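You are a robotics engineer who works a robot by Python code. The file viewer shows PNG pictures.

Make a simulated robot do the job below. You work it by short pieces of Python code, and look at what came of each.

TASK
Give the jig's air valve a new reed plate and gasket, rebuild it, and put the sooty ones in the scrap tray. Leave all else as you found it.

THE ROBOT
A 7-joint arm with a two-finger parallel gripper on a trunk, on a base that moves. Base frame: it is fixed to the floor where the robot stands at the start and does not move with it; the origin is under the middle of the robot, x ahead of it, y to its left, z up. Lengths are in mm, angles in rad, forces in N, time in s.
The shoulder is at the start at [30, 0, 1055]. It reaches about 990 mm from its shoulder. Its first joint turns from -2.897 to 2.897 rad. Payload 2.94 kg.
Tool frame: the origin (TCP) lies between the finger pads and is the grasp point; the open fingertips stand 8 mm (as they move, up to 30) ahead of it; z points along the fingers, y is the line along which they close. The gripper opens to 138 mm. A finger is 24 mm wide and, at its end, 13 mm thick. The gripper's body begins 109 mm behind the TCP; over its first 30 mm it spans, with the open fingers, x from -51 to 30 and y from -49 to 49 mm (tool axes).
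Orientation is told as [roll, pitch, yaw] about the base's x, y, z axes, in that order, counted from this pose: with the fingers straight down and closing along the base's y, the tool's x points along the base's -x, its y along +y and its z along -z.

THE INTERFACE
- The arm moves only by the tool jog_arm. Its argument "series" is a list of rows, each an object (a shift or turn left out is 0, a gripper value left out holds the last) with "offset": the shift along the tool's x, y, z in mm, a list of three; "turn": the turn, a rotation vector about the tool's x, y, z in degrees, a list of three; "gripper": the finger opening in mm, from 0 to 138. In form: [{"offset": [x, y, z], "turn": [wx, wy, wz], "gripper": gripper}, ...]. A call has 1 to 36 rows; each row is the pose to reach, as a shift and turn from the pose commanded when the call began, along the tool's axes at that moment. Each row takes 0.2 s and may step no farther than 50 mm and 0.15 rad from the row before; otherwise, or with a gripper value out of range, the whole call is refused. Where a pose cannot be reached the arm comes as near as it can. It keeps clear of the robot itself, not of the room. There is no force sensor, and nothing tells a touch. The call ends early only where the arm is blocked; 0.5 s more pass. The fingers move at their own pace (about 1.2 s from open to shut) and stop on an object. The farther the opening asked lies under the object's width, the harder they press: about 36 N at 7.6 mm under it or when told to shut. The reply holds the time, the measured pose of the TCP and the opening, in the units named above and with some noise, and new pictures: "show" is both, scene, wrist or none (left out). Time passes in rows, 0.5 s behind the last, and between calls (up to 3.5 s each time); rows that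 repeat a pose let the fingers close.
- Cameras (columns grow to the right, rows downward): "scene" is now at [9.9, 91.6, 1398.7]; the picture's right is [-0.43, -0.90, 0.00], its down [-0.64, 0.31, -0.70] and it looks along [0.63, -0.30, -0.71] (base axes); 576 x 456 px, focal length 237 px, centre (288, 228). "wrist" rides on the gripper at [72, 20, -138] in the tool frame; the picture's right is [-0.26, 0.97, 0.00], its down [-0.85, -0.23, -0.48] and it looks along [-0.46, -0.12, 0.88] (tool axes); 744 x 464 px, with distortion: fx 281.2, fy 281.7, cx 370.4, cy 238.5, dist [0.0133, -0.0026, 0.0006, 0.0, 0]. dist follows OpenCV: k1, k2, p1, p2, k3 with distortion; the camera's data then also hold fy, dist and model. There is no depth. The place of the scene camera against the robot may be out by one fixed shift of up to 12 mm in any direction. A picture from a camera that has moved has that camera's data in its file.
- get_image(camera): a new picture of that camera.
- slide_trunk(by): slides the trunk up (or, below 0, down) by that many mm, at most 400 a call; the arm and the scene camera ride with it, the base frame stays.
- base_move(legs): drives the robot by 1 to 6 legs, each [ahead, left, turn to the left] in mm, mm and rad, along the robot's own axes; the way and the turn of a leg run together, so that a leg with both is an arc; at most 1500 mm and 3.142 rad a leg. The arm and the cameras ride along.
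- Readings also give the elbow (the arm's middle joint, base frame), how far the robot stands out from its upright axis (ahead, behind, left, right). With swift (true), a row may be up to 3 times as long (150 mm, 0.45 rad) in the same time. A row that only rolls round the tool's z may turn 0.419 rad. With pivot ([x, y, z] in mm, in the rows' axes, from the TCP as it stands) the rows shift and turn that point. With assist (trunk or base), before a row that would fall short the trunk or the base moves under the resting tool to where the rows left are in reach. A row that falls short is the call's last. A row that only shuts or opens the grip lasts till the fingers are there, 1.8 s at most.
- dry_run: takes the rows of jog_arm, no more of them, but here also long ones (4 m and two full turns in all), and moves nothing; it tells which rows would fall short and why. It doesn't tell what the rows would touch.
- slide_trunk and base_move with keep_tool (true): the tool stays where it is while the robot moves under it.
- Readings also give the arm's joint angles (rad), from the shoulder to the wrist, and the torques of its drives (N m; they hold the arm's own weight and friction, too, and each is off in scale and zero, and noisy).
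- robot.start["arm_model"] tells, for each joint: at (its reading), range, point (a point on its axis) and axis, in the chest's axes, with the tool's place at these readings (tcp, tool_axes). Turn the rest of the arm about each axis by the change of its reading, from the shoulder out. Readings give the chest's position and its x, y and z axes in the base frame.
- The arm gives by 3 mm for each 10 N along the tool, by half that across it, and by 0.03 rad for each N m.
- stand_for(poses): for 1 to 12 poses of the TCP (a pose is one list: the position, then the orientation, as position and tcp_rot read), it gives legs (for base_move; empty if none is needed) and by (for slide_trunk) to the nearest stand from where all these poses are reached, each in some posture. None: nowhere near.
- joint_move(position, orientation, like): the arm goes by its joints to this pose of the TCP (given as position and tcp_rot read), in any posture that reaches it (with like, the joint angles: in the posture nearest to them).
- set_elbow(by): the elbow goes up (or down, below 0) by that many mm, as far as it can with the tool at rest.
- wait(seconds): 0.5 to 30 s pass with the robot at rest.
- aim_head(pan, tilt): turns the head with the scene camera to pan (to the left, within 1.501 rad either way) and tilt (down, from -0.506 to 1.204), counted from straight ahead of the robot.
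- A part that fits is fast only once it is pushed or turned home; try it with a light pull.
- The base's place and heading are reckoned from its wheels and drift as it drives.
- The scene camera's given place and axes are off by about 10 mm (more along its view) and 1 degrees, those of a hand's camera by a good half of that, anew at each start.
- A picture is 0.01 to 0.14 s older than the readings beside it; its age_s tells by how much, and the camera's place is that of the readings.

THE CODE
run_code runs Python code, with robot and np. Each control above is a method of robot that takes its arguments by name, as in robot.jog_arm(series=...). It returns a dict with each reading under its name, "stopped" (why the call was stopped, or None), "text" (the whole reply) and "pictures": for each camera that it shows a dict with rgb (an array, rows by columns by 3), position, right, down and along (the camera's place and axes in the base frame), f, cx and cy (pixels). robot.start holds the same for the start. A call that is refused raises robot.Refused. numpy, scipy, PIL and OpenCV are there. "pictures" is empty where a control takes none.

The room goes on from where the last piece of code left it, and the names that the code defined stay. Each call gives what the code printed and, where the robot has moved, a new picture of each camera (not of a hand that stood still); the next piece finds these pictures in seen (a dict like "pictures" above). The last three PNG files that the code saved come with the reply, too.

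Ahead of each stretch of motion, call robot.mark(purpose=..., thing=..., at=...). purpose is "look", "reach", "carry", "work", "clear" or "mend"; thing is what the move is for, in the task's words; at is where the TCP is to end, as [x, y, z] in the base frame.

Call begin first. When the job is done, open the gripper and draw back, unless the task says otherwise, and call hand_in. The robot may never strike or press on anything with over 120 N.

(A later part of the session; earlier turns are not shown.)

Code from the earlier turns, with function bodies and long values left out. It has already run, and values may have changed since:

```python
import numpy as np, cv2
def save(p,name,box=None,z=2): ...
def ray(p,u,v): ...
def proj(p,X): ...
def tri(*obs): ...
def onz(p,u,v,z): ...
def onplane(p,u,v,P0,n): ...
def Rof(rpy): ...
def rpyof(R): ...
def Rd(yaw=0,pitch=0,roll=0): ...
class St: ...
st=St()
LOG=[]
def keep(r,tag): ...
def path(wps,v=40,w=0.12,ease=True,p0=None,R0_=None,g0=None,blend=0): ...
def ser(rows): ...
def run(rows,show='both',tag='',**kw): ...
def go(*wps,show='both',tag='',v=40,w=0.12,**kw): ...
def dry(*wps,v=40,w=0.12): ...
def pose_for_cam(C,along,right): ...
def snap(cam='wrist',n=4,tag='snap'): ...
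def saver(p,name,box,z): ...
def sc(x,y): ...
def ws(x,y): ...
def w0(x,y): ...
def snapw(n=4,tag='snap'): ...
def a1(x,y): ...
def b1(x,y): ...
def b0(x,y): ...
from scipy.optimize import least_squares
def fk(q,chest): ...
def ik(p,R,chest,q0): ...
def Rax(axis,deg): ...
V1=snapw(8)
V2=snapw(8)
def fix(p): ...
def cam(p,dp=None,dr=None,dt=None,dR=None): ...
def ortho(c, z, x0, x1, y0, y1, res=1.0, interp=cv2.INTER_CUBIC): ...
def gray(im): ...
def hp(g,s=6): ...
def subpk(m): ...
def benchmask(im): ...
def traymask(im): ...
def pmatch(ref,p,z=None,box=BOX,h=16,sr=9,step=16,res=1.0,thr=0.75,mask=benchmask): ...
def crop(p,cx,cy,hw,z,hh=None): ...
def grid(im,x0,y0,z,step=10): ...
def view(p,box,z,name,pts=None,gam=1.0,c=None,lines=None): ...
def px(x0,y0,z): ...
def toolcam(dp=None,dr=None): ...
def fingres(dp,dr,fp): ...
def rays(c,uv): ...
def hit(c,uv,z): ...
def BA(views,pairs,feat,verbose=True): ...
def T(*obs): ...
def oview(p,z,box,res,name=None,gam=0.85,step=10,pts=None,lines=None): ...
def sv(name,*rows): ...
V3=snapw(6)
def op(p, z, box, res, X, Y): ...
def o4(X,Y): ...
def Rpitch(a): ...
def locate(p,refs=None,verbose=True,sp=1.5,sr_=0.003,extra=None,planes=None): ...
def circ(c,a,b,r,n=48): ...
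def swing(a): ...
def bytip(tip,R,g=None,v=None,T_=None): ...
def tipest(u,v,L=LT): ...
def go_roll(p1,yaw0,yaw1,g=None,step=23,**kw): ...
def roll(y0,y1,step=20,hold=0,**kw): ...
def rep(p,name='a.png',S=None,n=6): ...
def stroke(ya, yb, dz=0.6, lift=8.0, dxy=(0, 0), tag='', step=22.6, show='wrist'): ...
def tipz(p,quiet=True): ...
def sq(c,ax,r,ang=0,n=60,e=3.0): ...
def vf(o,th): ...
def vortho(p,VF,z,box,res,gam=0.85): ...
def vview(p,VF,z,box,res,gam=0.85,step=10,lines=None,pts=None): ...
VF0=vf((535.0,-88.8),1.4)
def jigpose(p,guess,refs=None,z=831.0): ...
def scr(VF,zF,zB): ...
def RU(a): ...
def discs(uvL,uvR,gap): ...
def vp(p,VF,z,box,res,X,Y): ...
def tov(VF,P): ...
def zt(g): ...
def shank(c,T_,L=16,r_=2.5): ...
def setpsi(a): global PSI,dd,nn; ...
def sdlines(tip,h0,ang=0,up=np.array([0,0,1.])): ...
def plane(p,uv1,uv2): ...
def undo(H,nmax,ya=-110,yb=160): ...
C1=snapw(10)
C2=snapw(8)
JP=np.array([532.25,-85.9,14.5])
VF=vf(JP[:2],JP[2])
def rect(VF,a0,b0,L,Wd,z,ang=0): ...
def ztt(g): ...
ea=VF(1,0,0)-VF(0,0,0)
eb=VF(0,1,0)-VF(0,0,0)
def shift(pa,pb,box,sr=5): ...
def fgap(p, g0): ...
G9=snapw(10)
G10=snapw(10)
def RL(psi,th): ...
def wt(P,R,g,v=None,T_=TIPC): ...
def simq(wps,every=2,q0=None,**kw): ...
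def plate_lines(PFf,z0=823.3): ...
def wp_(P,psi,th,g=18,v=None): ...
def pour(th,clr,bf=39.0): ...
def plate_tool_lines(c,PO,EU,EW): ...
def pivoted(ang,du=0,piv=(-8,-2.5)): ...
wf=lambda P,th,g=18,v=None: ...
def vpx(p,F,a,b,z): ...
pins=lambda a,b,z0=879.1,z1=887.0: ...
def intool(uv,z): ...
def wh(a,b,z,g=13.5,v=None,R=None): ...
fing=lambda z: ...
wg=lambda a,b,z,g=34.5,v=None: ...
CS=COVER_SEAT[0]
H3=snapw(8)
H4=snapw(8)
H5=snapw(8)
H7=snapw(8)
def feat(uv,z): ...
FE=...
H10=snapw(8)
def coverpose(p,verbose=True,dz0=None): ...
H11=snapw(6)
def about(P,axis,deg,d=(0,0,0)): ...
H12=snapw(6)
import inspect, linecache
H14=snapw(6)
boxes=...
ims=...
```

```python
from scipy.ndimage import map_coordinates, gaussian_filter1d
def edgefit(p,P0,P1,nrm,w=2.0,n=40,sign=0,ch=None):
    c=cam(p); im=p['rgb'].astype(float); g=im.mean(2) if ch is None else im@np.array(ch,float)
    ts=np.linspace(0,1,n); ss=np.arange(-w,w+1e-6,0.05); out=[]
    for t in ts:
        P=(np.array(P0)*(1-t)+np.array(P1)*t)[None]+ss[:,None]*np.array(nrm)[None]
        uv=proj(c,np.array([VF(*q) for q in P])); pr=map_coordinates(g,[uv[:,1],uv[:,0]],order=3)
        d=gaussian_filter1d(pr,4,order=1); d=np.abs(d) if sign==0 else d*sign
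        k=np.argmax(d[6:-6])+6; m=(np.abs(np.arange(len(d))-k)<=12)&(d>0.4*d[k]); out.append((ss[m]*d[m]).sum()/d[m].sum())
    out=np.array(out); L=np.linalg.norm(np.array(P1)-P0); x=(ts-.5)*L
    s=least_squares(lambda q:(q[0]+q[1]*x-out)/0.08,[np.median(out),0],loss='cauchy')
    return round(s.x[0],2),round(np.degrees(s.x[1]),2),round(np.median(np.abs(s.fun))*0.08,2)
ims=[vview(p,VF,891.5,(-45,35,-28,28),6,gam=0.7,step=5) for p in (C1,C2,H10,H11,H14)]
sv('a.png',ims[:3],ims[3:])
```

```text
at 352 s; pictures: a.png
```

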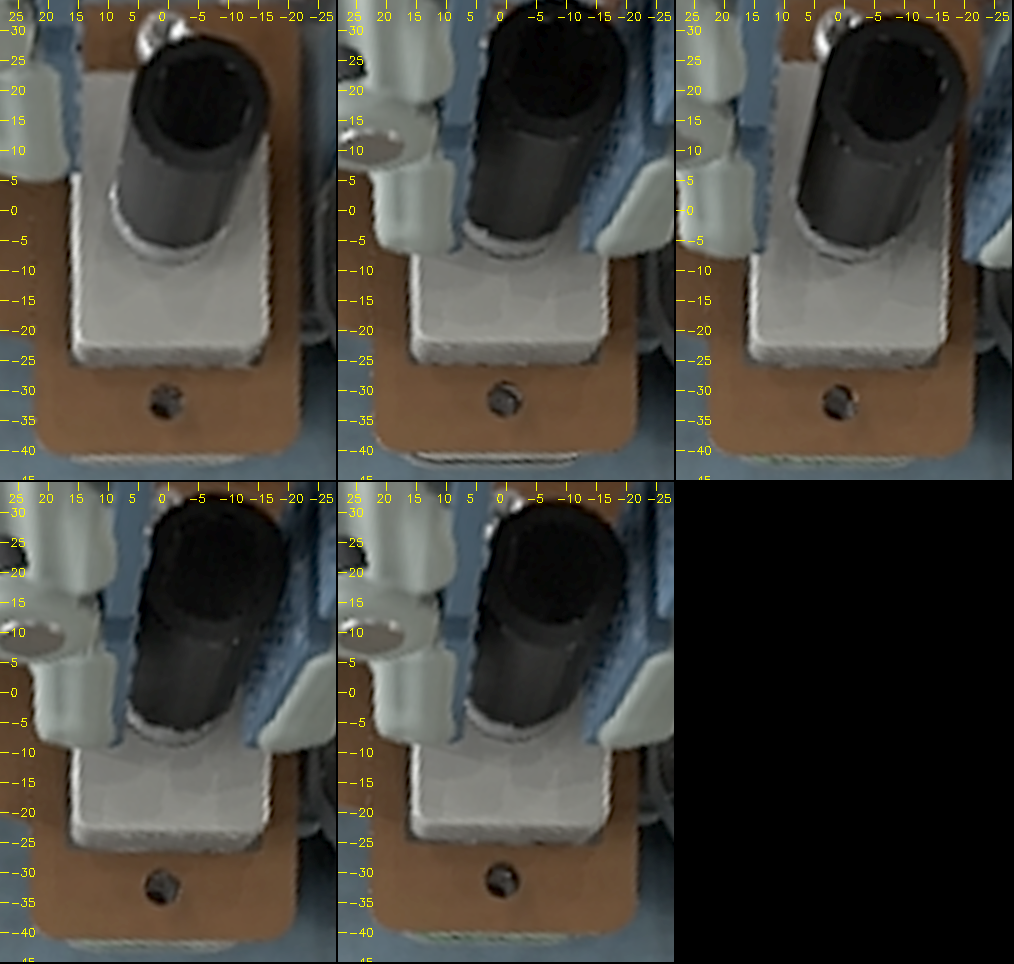

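```python
for nm in ('C1','C2','H10','H11','H12','H14'):
    p=globals()[nm]
    f=edgefit(p,(-22.3,-12,891.5),(-22.3,12,891.5),(1,0,0),w=1.5,sign=1)
    l=edgefit(p,(-21,15.7,891.5),(-9,15.7,891.5),(0,1,0),w=1.5,sign=-1,ch=(0,0,1))
    r_=edgefit(p,(-21,-16.5,891.5),(-10,-16.5,891.5),(0,1,0),w=1.5,sign=1,ch=(0,0,1))
    bn=edgefit(p,(-38.5,-12,881.6),(-38.5,12,881.6),(1,0,0),w=1.5,sign=-1,ch=(0,0,1))
    bl=edgefit(p,(-33,22.5,881.6),(-21,22.5,881.6),(0,1,0),w=1.5,sign=-1,ch=(1,0,-1))
    br=edgefit(p,(-33,-23.5,881.6),(-10,-23.5,881.6),(0,1,0),w=1.8,sign=1,ch=(1,0,-1))
    print(nm,'cover front',np.array(f),'L',np.array(l),'R',np.array(r_),'| br near',np.array(bn),'L',np.array(bl),'R',np.array(br))
```

```text
C1 cover front [-0.68 -0.01  0.06] L [0.16 0.02 0.04] R [-0.14  0.96  0.08] | br near [-0.8  -0.15  0.05] L [ 0.06 -0.16  0.04] R [-0.47  0.06  0.05]
C2 cover front [ 0.14 -0.05  0.04] L [0.03 0.75 0.03] R [-0.43 -0.02  0.06] | br near [-0.23  0.    0.03] L [-0.08  0.41  0.04] R [-0.67  0.61  0.05]
H10 cover front [-0.71  0.63  0.06] L [-0.08 -0.95  0.04] R [-0.67 -2.51  0.05] | br near [-0.69  0.9   0.07] L [ 0.26 -0.68  0.04] R [-0.64 -0.91  0.07]
H11 cover front [-0.86  0.55  0.05] L [ 0.27 -0.35  0.05] R [-0.44 -2.41  0.06] | br near [-0.96  0.16  0.04] L [ 0.61 -0.55  0.04] R [-0.4  -1.01  0.1 ]
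H12 cover front [-0.27  0.87  0.1 ] L [ 0.15 -0.66  0.04] R [-0.54 -2.39  0.06] | br near [-0.45  0.65  0.06] L [ 0.52 -0.15  0.06] R [-0.51 -1.11  0.07]
H14 cover front [0.04 0.9  0.05] L [-0.02 -0.48  0.04] R [-0.75 -2.35  0.06] | br near [-0.15  0.82  0.06] L [ 0.41 -0.32  0.04] R [-0.68 -0.76  0.07]
at 352 s; pictures: none, as the robot has not moved
```

```python
robot.mark(purpose='work',thing='cover: turn it a little so its far hole drops on the dowel',at=(CS+[0,0,0.6]).tolist())
p0,R0_=st.p.copy(),st.R.copy()
def abt(p,R,P,axis,deg,d=(0,0,0)):
    Rr=Rax(axis,deg); return (P+Rr@(p-P)+np.array(d,float),Rr@R)
rows=[]
for k in range(1,6):
    p,R=abt(p0,R0_,VF(30,0,878),eb,-0.5*min(k,2)/2,(0,0,0.5*min(k,2)/2))
    p,R=abt(p,R,VF(-30,0,878),np.array([0,0,1.]),1.5*k/5)
    rows.append((p,R,12))
r=run(rows,show='wrist',tag='cover yaw sweep')
def cchk(p):
    c=locate(p); print('vs seat',(tov(VF,c['tcp'])-tov(VF,CS)).round(2),'rpy',np.degrees(rpyof(c['R'])).round(2)); coverpose(p,False)
    f=edgefit(p,(-22.3,-12,891.5),(-22.3,12,891.5),(1,0,0),w=1.5,sign=1)
    l=edgefit(p,(-21,15.7,891.5),(-9,15.7,891.5),(0,1,0),w=1.5,sign=-1,ch=(0,0,1))
    r_=edgefit(p,(-21,-16.5,891.5),(-10,-16.5,891.5),(0,1,0),w=1.5,sign=1,ch=(0,0,1))
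    bn=edgefit(p,(-38.5,-12,881.6),(-38.5,12,881.6),(1,0,0),w=1.5,sign=-1,ch=(0,0,1))
    print('cover front',np.array(f),'L',np.array(l),'R',np.array(r_),'| br near',np.array(bn))
H15=snapw(6); cchk(H15)
sv('a.png',[vview(p,VF,881.6,(-45,52,-28,28),7,gam=0.6,lines=[rect(VF,0,0,78,44,881.6)]) for p in (H15,C2)])
```

```text
t 353.0 pos [532.0, -85.7, 934.8] err [-2.  -2.1  5.3] rot [-0.3  2.6 15. ] rerr [-0.32 -0.05 -0.47] gap 19.4 
  q [-0.133, 0.44, 0.049, 2.066, -0.051, 0.682, -0.047] tq [-0.68, -10.97, 2.12, -4.02, 0.52, -1.39, -0.08] log 414
snap wrist log 415 None
locate n 1515 res px 0.06 tcp [531.12 -86.42 933.16] vs cmd [-2.85 -2.8   3.63] rot vs cmd [-0.42  0.02 -0.44] dt [1.7 0.7 0.2] sd [0.13 0.16 0.12]
vs seat [-1.13  0.63  2.2 ] rpy [-0.42  2.73 15.04]
base da,db,dz, roll,pitch,yaw [ 0.22  0.61 -0.26  1.07 -1.35  0.51] res 0.23 8
cover front [-0.51  0.71  0.06] L [ 0.23 -0.78  0.04] R [-0.37 -2.72  0.03] | br near [-0.4   1.08  0.06]
at 353 s; pictures: scene, wrist, a.png
```

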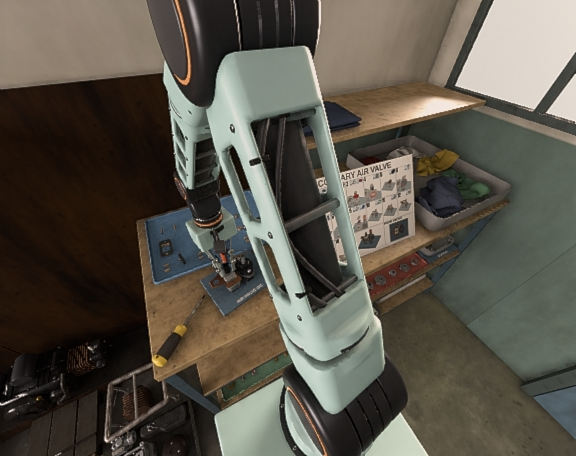

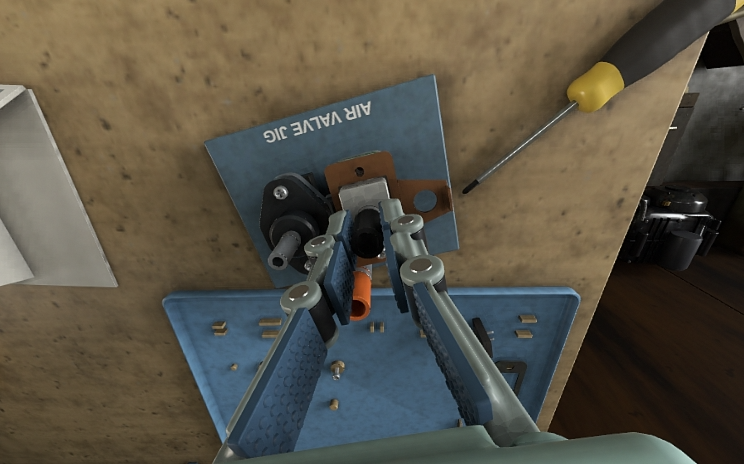

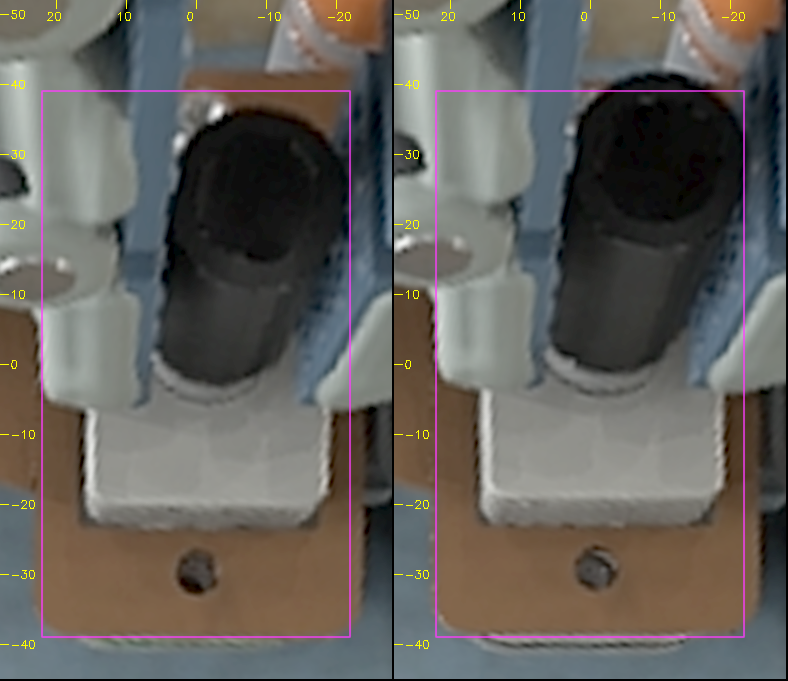

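```python
robot.mark(purpose='work',thing='cover: slide it until its far hole drops on the dowel',at=(CS+[0,0,0.6]).tolist())
p0,R0_=st.p.copy(),st.R.copy()
rows=[(p0+(-1.6*ea+1.8*eb)*k/6,R0_,12) for k in range(1,7)]
r=run(rows,show='wrist',tag='cover slide')
H16=snapw(6); cchk(H16)
sv('a.png',[vview(p,VF,881.6,(-45,52,-28,28),7,gam=0.6,lines=[rect(VF,0,0,78,44,881.6)]) for p in (H16,C2)])
```

```text
t 354.6 pos [531.5, -85.2, 934.6] err [-0.5 -2.9  5.1] rot [-0.5  2.4 15.5] rerr [-0.42 -0.32 -0.01] gap 19.4 
  q [-0.131, 0.436, 0.051, 2.072, -0.052, 0.677, -0.052] tq [-1.74, -12.39, 2.47, -3.33, 0.8, -0.74, 0.06] log 416
snap wrist log 417 None
locate n 1515 res px 0.06 tcp [530.68 -85.92 932.92] vs cmd [-1.3  -3.64  3.4 ] rot vs cmd [-0.32 -0.11  0.03] dt [ 0.5 -0.  -0.5] sd [0.13 0.16 0.12]
vs seat [-1.43  1.23  1.97] rpy [-0.36  2.58 15.52]
base da,db,dz, roll,pitch,yaw [-0.05  1.18  0.46 -0.03 -2.11  0.81] res 0.29 8
code184:9: RuntimeWarning: invalid value encountered in scalar divide
  k=np.argmax(d[6:-6])+6; m=(np.abs(np.arange(len(d))-k)<=12)&(d>0.4*d[k]); out.append((ss[m]*d[m]).sum()/d[m].sum())
Traceback (most recent call last):
  File "code187", line 5, in <module>
    H16=snapw(6); cchk(H16)
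                  ~~~~^^^^^
  File "code186", line 14, in cchk
    l=edgefit(p,(-21,15.7,891.5),(-9,15.7,891.5),(0,1,0),w=1.5,sign=-1,ch=(0,0,1))
  File "code184", line 11, in edgefit
    s=least_squares(lambda q:(q[0]+q[1]*x-out)/0.08,[np.median(out),0],loss='cauchy')
ValueError: Initial guess is outside of provided bounds
at 355 s; pictures: scene, wrist
```

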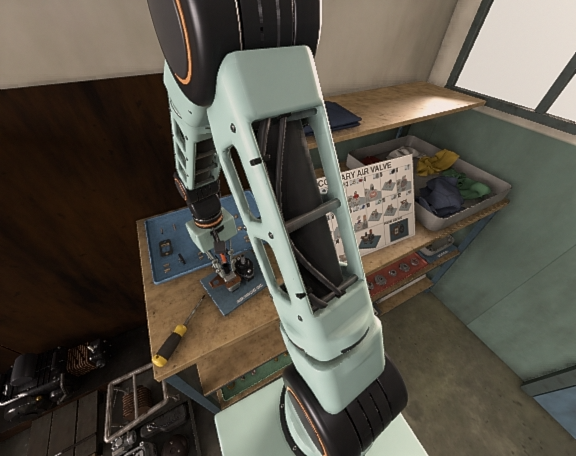

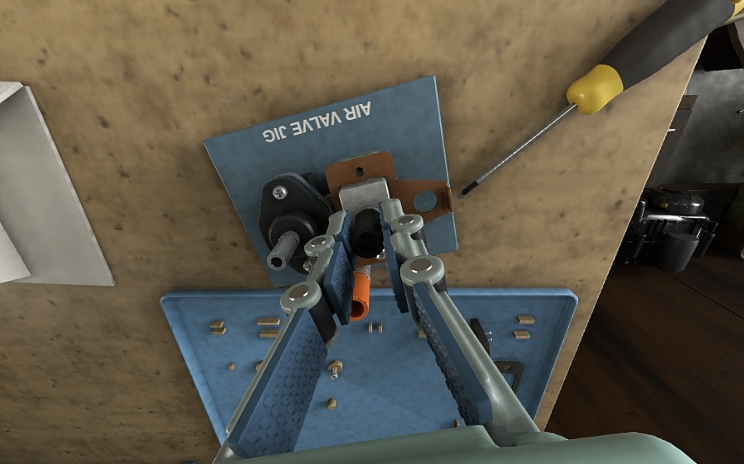

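```python
def edgefit(p,P0,P1,nrm,w=2.0,n=40,sign=0,ch=None):
    c=cam(p); im=p['rgb'].astype(float); g=im.mean(2) if ch is None else im@np.array(ch,float)
    ts=np.linspace(0,1,n); ss=np.arange(-w,w+1e-6,0.05); out=[];xs=[]
    L=np.linalg.norm(np.array(P1)-P0)
    for t in ts:
        P=(np.array(P0)*(1-t)+np.array(P1)*t)[None]+ss[:,None]*np.array(nrm)[None]
        uv=proj(c,np.array([VF(*q) for q in P])); pr=map_coordinates(g,[uv[:,1],uv[:,0]],order=3)
        d=gaussian_filter1d(pr,4,order=1); d=np.abs(d) if sign==0 else d*sign
        k=np.argmax(d[6:-6])+6
        if d[k]<=0: continue
        m=(np.abs(np.arange(len(d))-k)<=12)&(d>0.4*d[k]); out.append((ss[m]*d[m]).sum()/d[m].sum()); xs.append((t-.5)*L)
    out=np.array(out); x=np.array(xs)
    s=least_squares(lambda q:(q[0]+q[1]*x-out)/0.08,[np.median(out),0],loss='cauchy')
    return round(s.x[0],2),round(np.degrees(s.x[1]),2),round(np.median(np.abs(s.fun))*0.08,2)
cchk(H16); jigpose(H16,JP)
sv('a.png',[vview(p,VF,881.6,(-45,52,-28,28),7,gam=0.6,lines=[rect(VF,0,0,78,44,881.6)]) for p in (H16,H15,C2)])
```

```text
locate n 1515 res px 0.06 tcp [530.68 -85.92 932.92] vs cmd [-1.3  -3.64  3.4 ] rot vs cmd [-0.32 -0.11  0.03] dt [ 0.5 -0.  -0.5] sd [0.13 0.16 0.12]
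vs seat [-1.43  1.23  1.97] rpy [-0.36  2.58 15.52]
base da,db,dz, roll,pitch,yaw [-0.05  1.18  0.46 -0.03 -2.11  0.81] res 0.29 8
cover front [-0.72  0.34  0.06] L [ 0.79 -0.29  0.02] R [ 0.27 -2.51  0.04] | br near [-0.58  0.44  0.07]
jig [532.16 -85.95  14.48] 94 0.1
at 355 s; pictures: a.png
```

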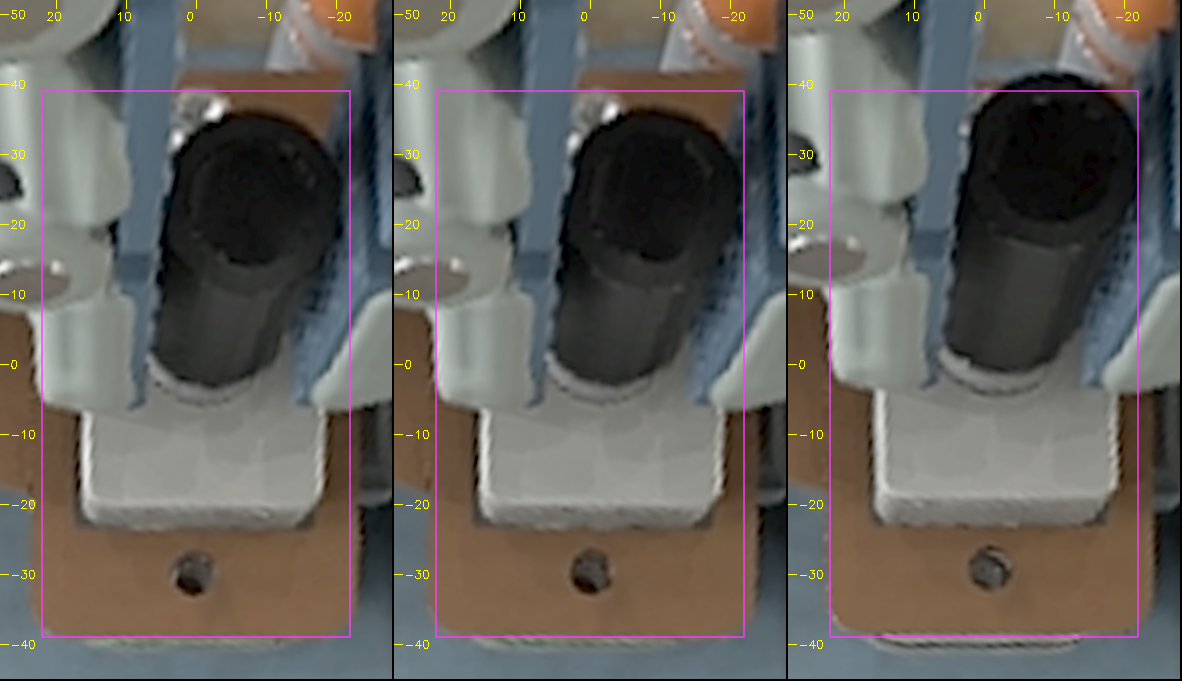

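```python
robot.mark(purpose='work',thing='cover: slide it until its far hole drops on the dowel',at=(CS+[0,0,0.6]).tolist())
p0,R0_=st.p.copy(),st.R.copy()
rows=[]
for k in range(1,6):
    p,R=abt(p0,R0_,VF(2,0,915),eb,1.2*k/5,(-0.9*ea-0.8*eb)*k/5)
    rows.append((p,R,12))
r=run(rows,show='wrist',tag='cover slide back')
H17=snapw(6); cchk(H17)
sv('a.png',[vview(p,VF,881.6,(-45,52,-28,28),7,gam=0.6,lines=[rect(VF,0,0,78,44,881.6)]) for p in (H17,H16,C2)])
```

```text
t 355.9 pos [532.2, -85.4, 934.6] err [ 0.6 -2.2  5. ] rot [ 0.1  3.4 15.6] rerr [ 0.21 -0.32  0.08] gap 19.4 
  q [-0.122, 0.447, 0.056, 2.053, -0.044, 0.703, -0.066] tq [-0.19, -11.79, 2.07, -2.68, 0.39, 0.05, 0.0] log 418
snap wrist log 419 None
locate n 1496 res px 0.06 tcp [531.06 -85.92 932.93] vs cmd [-0.53 -2.72  3.37] rot vs cmd [-0.05 -0.57  0.03] dt [-0.1  0.5 -0.4] sd [0.13 0.16 0.12]
vs seat [-1.06  1.13  1.97] rpy [-0.2   3.26 15.52]
base da,db,dz, roll,pitch,yaw [ 0.25  1.15  0.6  -0.14 -2.42  0.84] res 0.37 8
cover front [-0.71  0.44  0.05] L [ 0.77 -0.17  0.04] R [ 0.24 -2.56  0.05] | br near [-0.48  0.61  0.06]
at 356 s; pictures: scene, wrist, a.png
```

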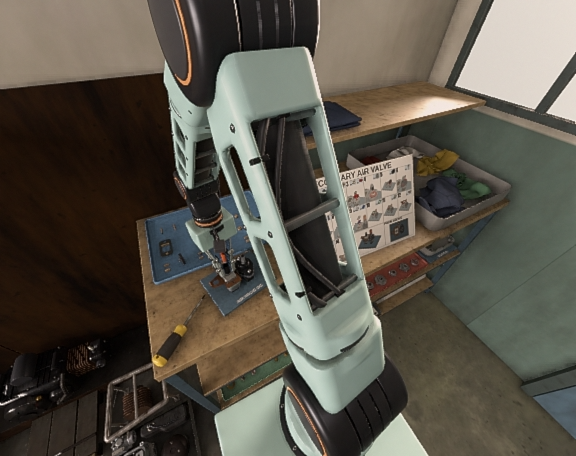

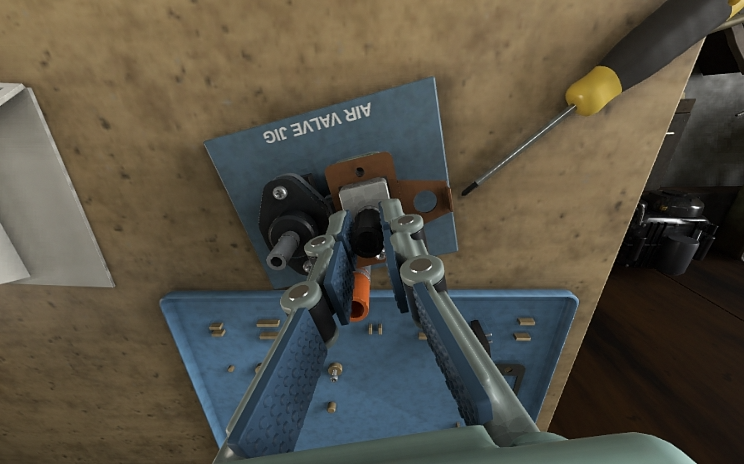

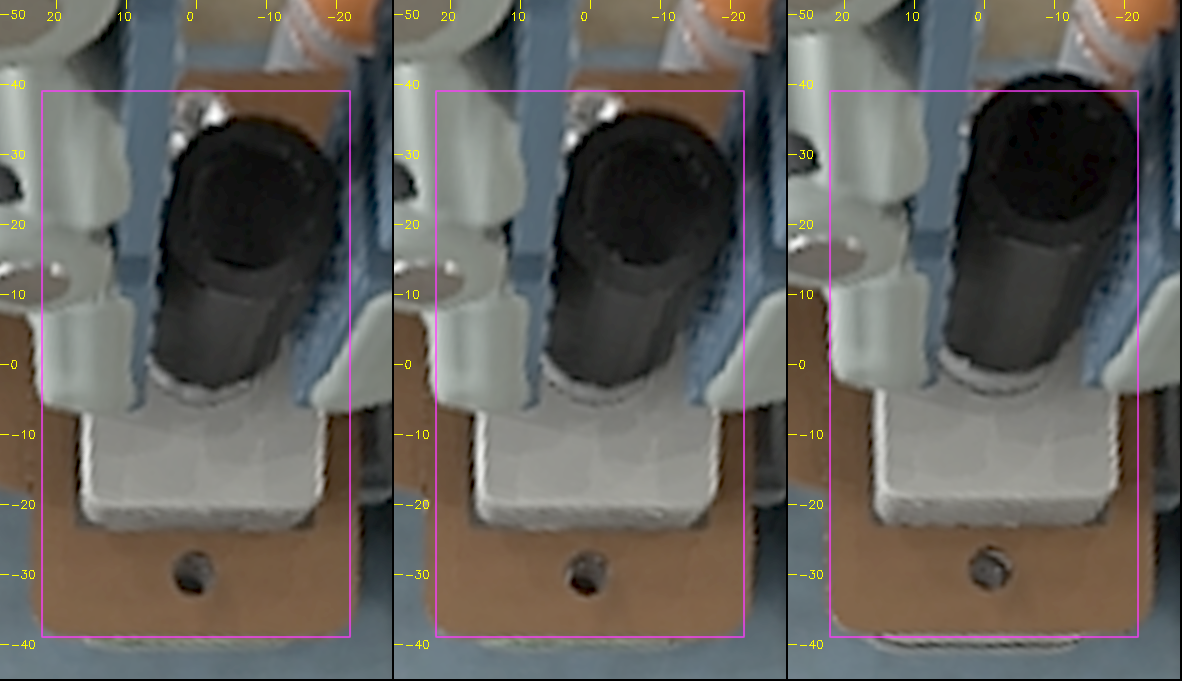

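```python
p0,R0_=st.p.copy(),st.R.copy()
rows=[]
for k in range(1,6):
    p,R=abt(p0,R0_,VF(2,0,905),eb,-0.0*k/5,(-1.7*ea-0.5*eb+np.array([0,0,0.4]))*k/5)
    rows.append((p,R,12))
r=run(rows,show='wrist',tag='cover slide back 2')
H18=snapw(6); cchk(H18)
sv('a.png',[vview(p,VF,881.6,(-45,52,-28,28),7,gam=0.6,lines=[rect(VF,0,0,78,44,881.6)]) for p in (H18,H17,C2)])
```

```text
t 357.1 pos [531.6, -85.4, 934.4] err [ 1.5 -1.3  4.4] rot [ 0.1  3.6 15.5] rerr [ 0.16 -0.15  0.02] gap 19.4 
  q [-0.122, 0.447, 0.056, 2.056, -0.044, 0.703, -0.065] tq [0.29, -12.09, 1.56, -2.01, 0.35, 0.92, 0.01] log 420
snap wrist log 421 None
locate n 1466 res px 0.06 tcp [531.13 -86.04 932.9 ] vs cmd [ 1.05 -1.93  2.95] rot vs cmd [ 0.09 -0.17  0.03] dt [ 0.5  0.4 -0.3] sd [0.13 0.16 0.12]
vs seat [-1.03  1.    1.95] rpy [ 0.03  3.61 15.53]
base da,db,dz, roll,pitch,yaw [-0.26  1.25  0.26  0.1  -1.72  0.9 ] res 0.3 8
cover front [-0.82  0.21  0.07] L [0.77 0.07 0.02] R [ 0.24 -2.3   0.05] | br near [-0.66  0.32  0.06]
at 357 s; pictures: scene, wrist, a.png
```

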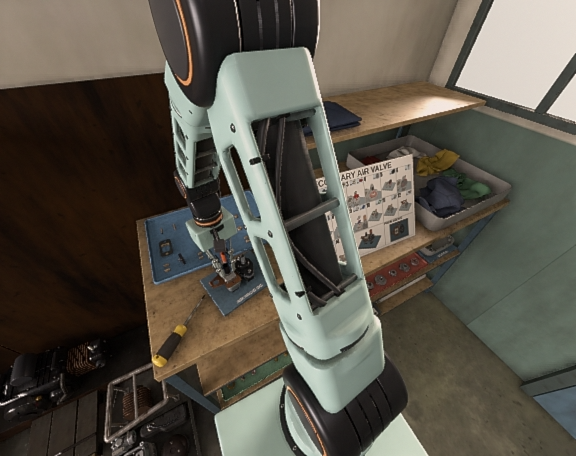

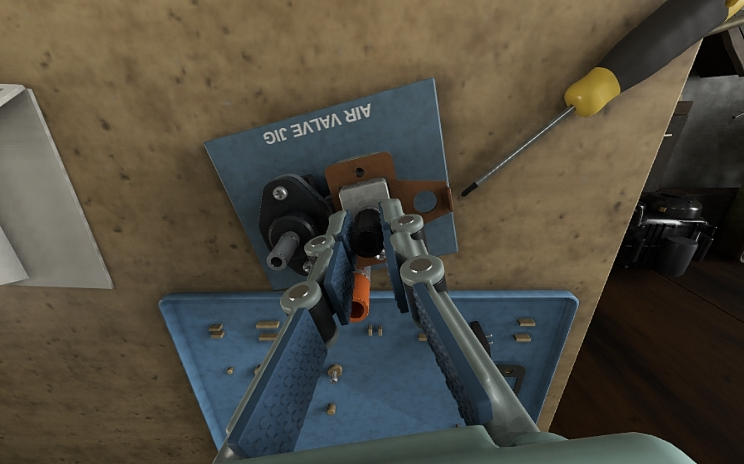

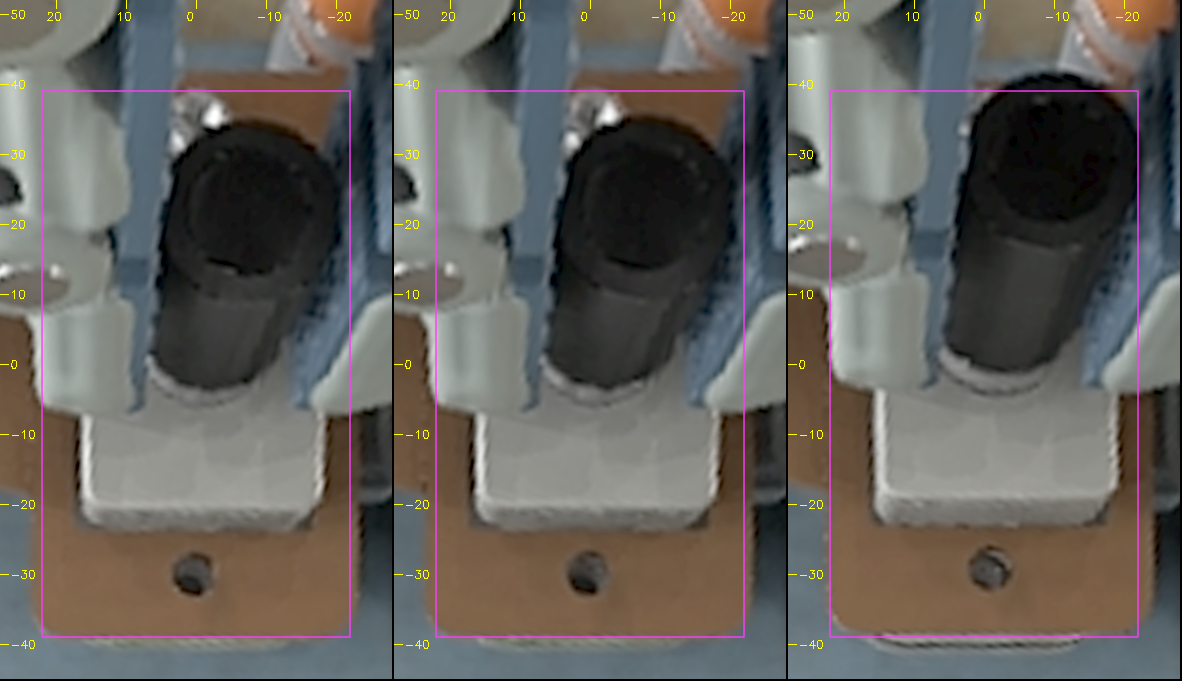

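```python
names=('C1','C2','H10','H11','H14','H15','H16','H18')
def circ(a,b,r,z): return np.array([VF(a+r*np.cos(t),b+r*np.sin(t),z) for t in np.linspace(0,2*np.pi,40)])
ims=[vview(globals()[n],VF,881.6,(-36,-24,-6,6),22,gam=0.5,step=2) for n in names]
sv('a.png',ims[:4],ims[4:])
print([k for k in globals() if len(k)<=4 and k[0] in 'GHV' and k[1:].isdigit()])
```

```text
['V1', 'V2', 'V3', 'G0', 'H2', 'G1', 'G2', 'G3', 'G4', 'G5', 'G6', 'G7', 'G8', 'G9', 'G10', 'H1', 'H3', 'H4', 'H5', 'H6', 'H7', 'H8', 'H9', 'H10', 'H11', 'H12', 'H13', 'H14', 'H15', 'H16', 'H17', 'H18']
at 357 s; pictures: a.png
```

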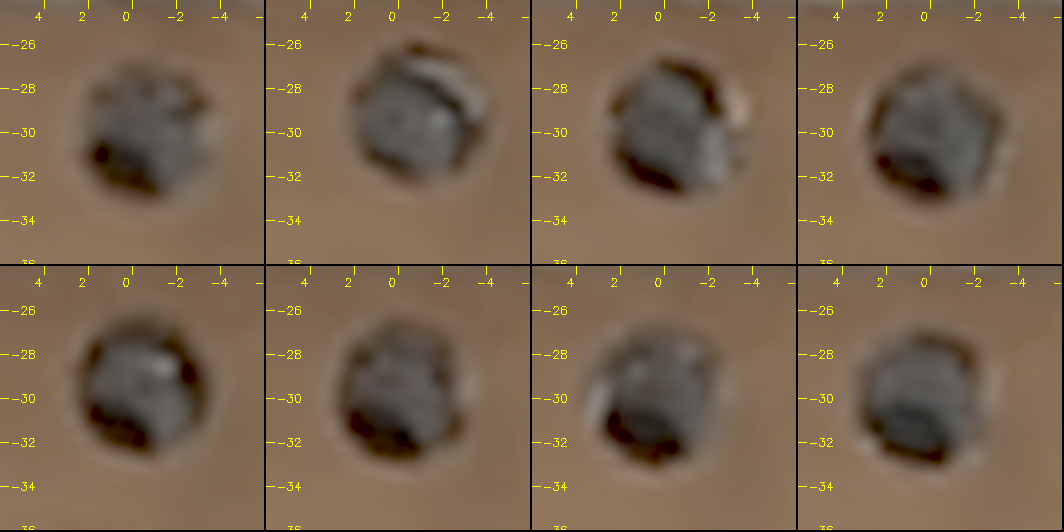

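```python
for n in ('V1','V2','V3','D4'):
    p=globals()[n]; print(n,tov(VF0,cam(p)['position']).round(0))
ims=[vview(p,VF0,891.5,(-45,45,-28,28),5,gam=0.7,step=10,lines=[rect(VF0,0,0,46,32,891.5)]) for p in (V1,V2,V3)]+[vview(p,VF,891.5,(-45,45,-28,28),5,gam=0.7,step=10,lines=[rect(VF,0,0,46,32,891.5)]) for p in (C1,)]
sv('a.png',ims)
ims=[vview(globals()[n],VF,888.3,(22,40,-9,9),14,gam=0.6,step=2,lines=[circ(30,0,4.75,888.3)]) for n in ('C1','H10','H14','H15','H16','H17','H18','H9')]
sv('b.png',ims[:4],ims[4:])
for n in ('G8','G9','G10','H1','H2','H3','H4','H5','H6','H7','H8'):
    p=globals()[n]; print(n,tov(VF,cam(p)['position']).round(0),tov(VF,cam(p)['tcp']).round(1))
```

```text
V1 [ -78.   22. 1105.]
V2 [   7.  -64. 1105.]
V3 [ 300.  -96. 1028.]
D4 [ -68.   67. 1202.]
G8 [  22.   74. 1038.] [7.000e-01 2.000e+00 9.022e+02]
G9 [  20.   75. 1043.] [-2.000e-01  2.600e+00  9.079e+02]
G10 [  21.   73. 1037.] [4.00e-01 1.10e+00 9.01e+02]
H1 [ 169.   25. 1016.] [242.5   3.9 881. ]
H2 [ 168.   24. 1015.] [241.1   3.5 880.3]
H3 [ -73.   20. 1082.] [-4.000e-01 -4.000e-01  9.472e+02]
H4 [ -72.   21. 1073.] [ 2.000e-01 -1.400e+00  9.378e+02]
H5 [ -73.   21. 1071.] [ 3.000e-01 -1.400e+00  9.356e+02]
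H6 [ -75.   22. 1070.] [-1.400e+00 -3.000e-01  9.353e+02]
H7 [ -74.   22. 1070.] [ -1.9  -0.  934.3]
H8 [ -73.   21. 1070.] [-1.900e+00 -4.000e-01  9.342e+02]
at 357 s; pictures: a.png, b.png
```

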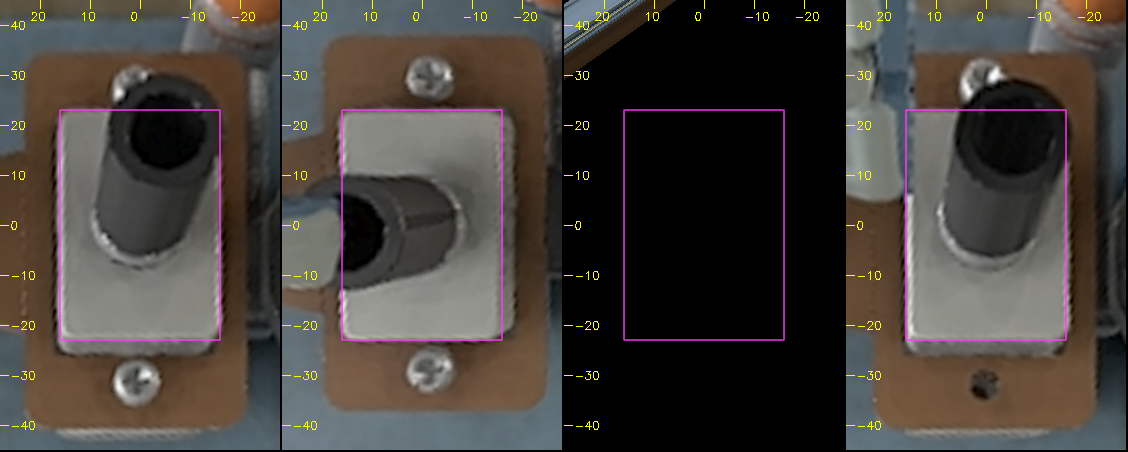

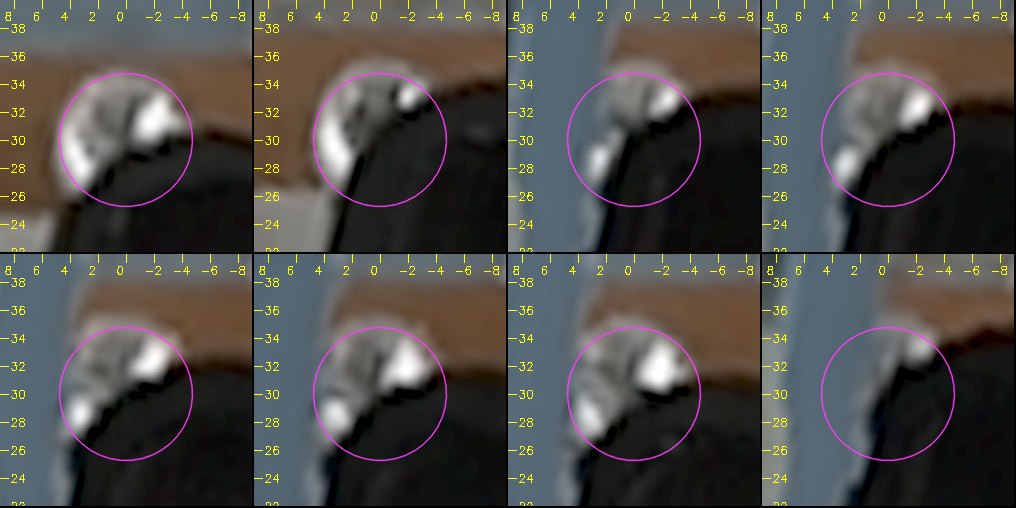

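```python
for i,l in enumerate(LOG):
    if i>=300:
        t=l.get('tag') if isinstance(l,dict) else None
        print(i,t if t else (l[0] if not isinstance(l,dict) else list(l.keys())),end=' | ')
sv('a.png',[view(p,(300,130,450,280),4,None,gam=0.7) for p in (H3,H4)],[view(p,(300,130,450,280),4,None,gam=0.7) for p in (H5,H7)])
sv('b.png',[vview(p,VF,874.6,(-48,48,-28,28),8,gam=0.7) for p in (G10,G9)])
```

```text
300 behind reed | 301 snap | 302 reed nudged | 303 reed nudged | 304 snap | 305 reed nudged2 | 306 reed nudged2 | 307 snap | 308 reed nudged3 | 309 snap | 310 plate over tray | 311 plate over tray | 312 snap | 313 plate stood | 314 over reed end | 315 over reed end | 316 snap | 317 at reed end | 318 snap | 319 reed gripped | 320 snap | 321 reed lifted | 322 reed lifted | 323 snap | 324 reed over pins | 325 reed over pins | 326 snap | 327 reed on tips | 328 reed on tips | 329 snap | 330 reed down | 331 snap | 332 reed released | 333 reed released | 334 snap | 335 over stopper B | 336 over stopper B | 337 snap | 338 stopper gripped | 339 snap | 340 stopper over pins | 341 stopper over pins | 342 snap | 343 stopper on tips | 344 stopper on tips | 345 snap | 346 stopper down | 347 stopper down | 348 snap | 349 stopper released | 350 stopper released | 351 snap | 352 over new gasket | 353 over new gasket | 354 snap | 355 at new gasket | 356 snap | 357 new gasket gripped | 358 snap | 359 gasket over valve | 360 gasket over valve | 361 snap | 362 gasket at dowels | 363 gasket at dowels | 364 snap | 365 gasket at dowels2 | 366 snap | 367 gasket at dowels3 | 368 snap | 369 gasket slide | 370 snap | 371 gasket down | 372 snap | 373 gasket released | 374 gasket released | 375 snap | 376 check stack | 377 check stack | 378 snap | 379 at hose | 380 snap | 381 hose gripped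 | 382 snap | 383 cover over valve | 384 cover over valve | 385 snap | 386 cover low | 387 cover low | 388 snap | 389 cover down | 390 cover down | 391 snap | 392 cover slide | 393 cover slide | 394 snap | 395 cover slide2 | 396 cover slide2 | 397 snap | 398 cover slide3 | 399 cover slide3 | 400 snap | 401 cover slide4 | 402 cover slide4 | 403 snap | 404 cover let go | 405 cover let go | 406 snap | 407 cover regrip | 408 snap | 409 cover lean | 410 snap | 411 H13 | 412 cover level | 413 snap | 414 cover yaw sweep | 415 snap | 416 cover slide | 417 snap | 418 cover slide back | 419 snap | 420 cover slide back 2 | 421 snap |
at 357 s; pictures: a.png, b.png
```

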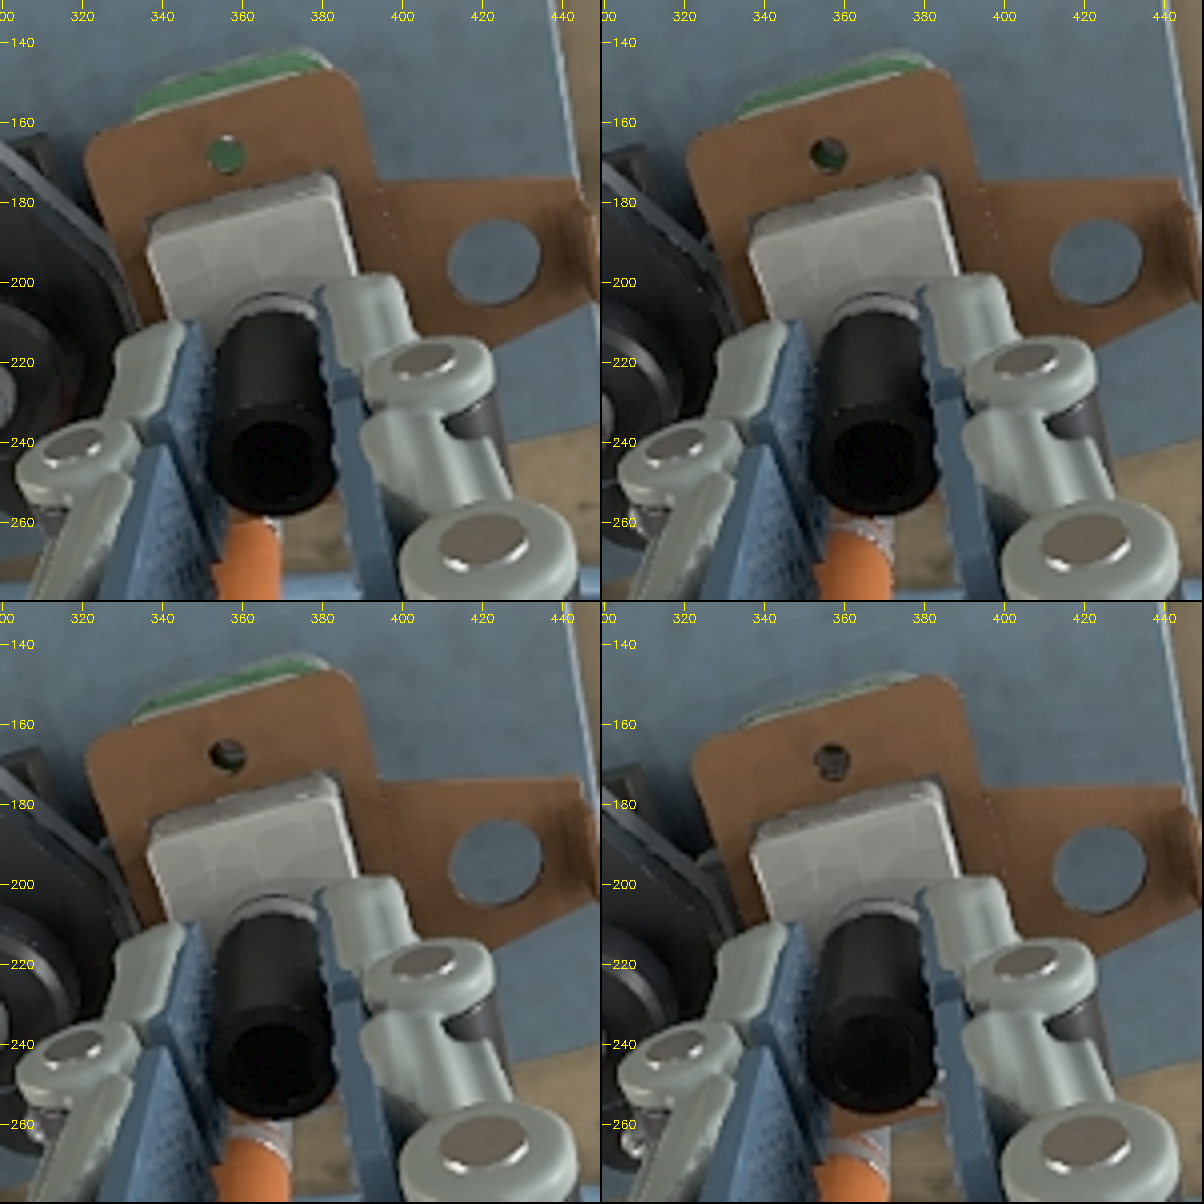

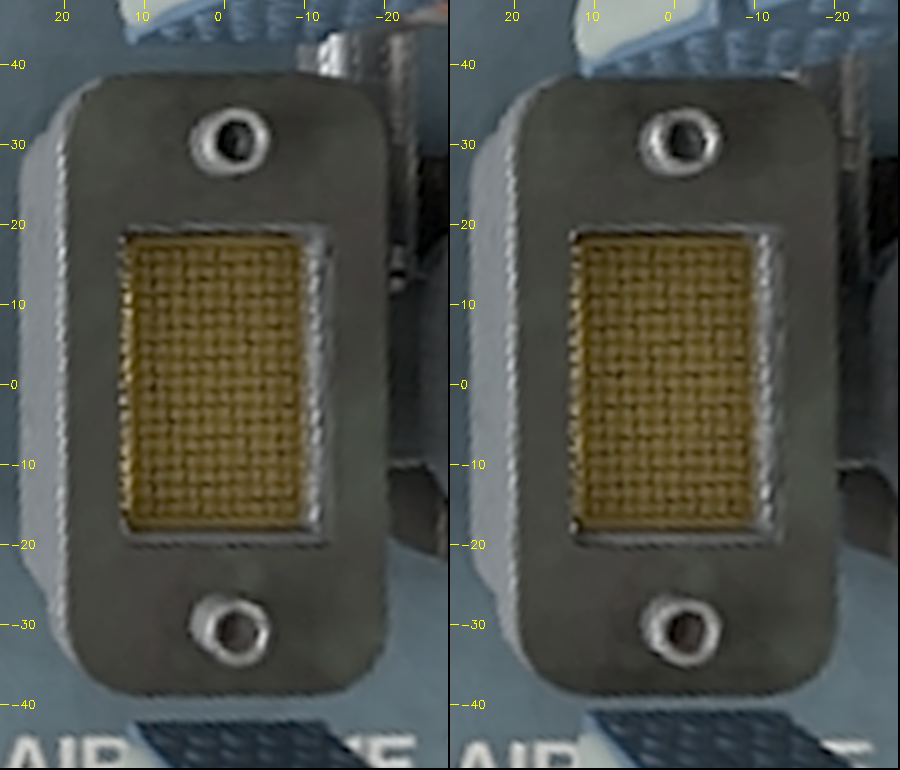

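```python
print(type(LOG[378]), LOG[378].keys() if isinstance(LOG[378],dict) else len(LOG[378]))
for i,l in enumerate(LOG):
    if 130<=i<300:
        t=l.get('tag') if isinstance(l,dict) else l[0]
        if t!='snap': print(i,t,end=' | ')
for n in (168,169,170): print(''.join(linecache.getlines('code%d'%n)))
```

```text
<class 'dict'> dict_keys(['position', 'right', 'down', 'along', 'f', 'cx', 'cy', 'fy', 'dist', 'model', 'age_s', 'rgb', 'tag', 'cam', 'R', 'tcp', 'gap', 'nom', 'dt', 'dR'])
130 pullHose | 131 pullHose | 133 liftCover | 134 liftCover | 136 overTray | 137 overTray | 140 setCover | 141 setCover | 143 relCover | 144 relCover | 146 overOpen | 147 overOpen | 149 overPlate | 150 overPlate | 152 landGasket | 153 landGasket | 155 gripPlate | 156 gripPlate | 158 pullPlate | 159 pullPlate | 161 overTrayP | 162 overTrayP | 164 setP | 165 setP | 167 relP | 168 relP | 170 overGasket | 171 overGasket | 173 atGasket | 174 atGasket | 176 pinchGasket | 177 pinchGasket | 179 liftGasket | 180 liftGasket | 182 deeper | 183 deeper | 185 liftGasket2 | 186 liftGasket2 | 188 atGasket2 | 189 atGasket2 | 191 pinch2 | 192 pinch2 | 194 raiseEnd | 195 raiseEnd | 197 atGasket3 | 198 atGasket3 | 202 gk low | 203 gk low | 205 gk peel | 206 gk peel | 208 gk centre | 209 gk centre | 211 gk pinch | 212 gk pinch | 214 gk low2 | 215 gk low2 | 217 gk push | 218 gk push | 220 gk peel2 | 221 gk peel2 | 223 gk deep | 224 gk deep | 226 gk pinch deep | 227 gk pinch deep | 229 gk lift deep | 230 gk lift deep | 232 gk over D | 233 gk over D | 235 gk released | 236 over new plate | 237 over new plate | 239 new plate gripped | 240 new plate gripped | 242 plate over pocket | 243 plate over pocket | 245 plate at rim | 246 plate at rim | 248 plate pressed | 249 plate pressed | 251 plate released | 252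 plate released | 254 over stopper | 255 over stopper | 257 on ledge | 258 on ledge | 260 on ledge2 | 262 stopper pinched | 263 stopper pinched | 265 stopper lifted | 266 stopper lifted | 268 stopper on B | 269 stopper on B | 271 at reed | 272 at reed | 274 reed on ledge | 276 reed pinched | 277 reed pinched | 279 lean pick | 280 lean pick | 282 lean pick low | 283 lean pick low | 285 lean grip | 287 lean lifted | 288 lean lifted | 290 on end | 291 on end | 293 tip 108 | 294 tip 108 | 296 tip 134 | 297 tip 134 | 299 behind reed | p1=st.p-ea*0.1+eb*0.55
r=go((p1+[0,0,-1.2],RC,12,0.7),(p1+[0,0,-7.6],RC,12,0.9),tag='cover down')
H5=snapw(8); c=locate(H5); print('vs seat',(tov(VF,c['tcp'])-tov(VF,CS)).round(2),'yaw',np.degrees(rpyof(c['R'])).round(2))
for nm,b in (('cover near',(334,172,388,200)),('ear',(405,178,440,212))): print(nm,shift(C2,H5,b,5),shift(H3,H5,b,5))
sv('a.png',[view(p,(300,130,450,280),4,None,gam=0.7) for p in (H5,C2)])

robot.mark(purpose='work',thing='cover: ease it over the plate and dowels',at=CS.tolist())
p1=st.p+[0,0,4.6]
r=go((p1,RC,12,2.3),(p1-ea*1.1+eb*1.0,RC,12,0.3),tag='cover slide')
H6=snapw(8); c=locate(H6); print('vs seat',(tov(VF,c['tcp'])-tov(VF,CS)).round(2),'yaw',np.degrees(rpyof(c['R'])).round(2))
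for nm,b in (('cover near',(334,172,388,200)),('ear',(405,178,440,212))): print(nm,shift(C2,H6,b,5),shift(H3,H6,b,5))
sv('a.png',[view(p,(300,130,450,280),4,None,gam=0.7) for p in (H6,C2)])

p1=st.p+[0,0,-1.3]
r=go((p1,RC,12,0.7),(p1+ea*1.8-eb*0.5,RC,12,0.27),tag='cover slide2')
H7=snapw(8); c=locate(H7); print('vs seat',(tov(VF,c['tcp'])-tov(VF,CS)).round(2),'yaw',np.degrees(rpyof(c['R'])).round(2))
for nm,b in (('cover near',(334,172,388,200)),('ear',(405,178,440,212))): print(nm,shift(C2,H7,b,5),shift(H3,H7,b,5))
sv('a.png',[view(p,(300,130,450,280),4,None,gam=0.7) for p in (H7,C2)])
at 357 s; pictures: none, as the robot has not moved
```

```python
for i in (375,378,148,151,135): 
    p=LOG[i]; print(i,p['tag'],tov(VF,cam(p)['position']).round(0))
sv('a.png',[vview(LOG[i],VF,874.6,(-48,48,-28,28),8,gam=0.7) for i in (378,148,375)])
sv('b.png',[vview(LOG[i],VF,874.6,(-48,48,-28,28),8,gam=0.7) for i in (351,151,135)])
```

```text
375 snap [-104.   21. 1054.]
378 snap [ -72.   19. 1071.]
148 snap [ -73.   20. 1070.]
151 snap [ -73.   22. 1048.]
135 snap [ -73.   21. 1125.]
at 357 s; pictures: a.png, b.png
```

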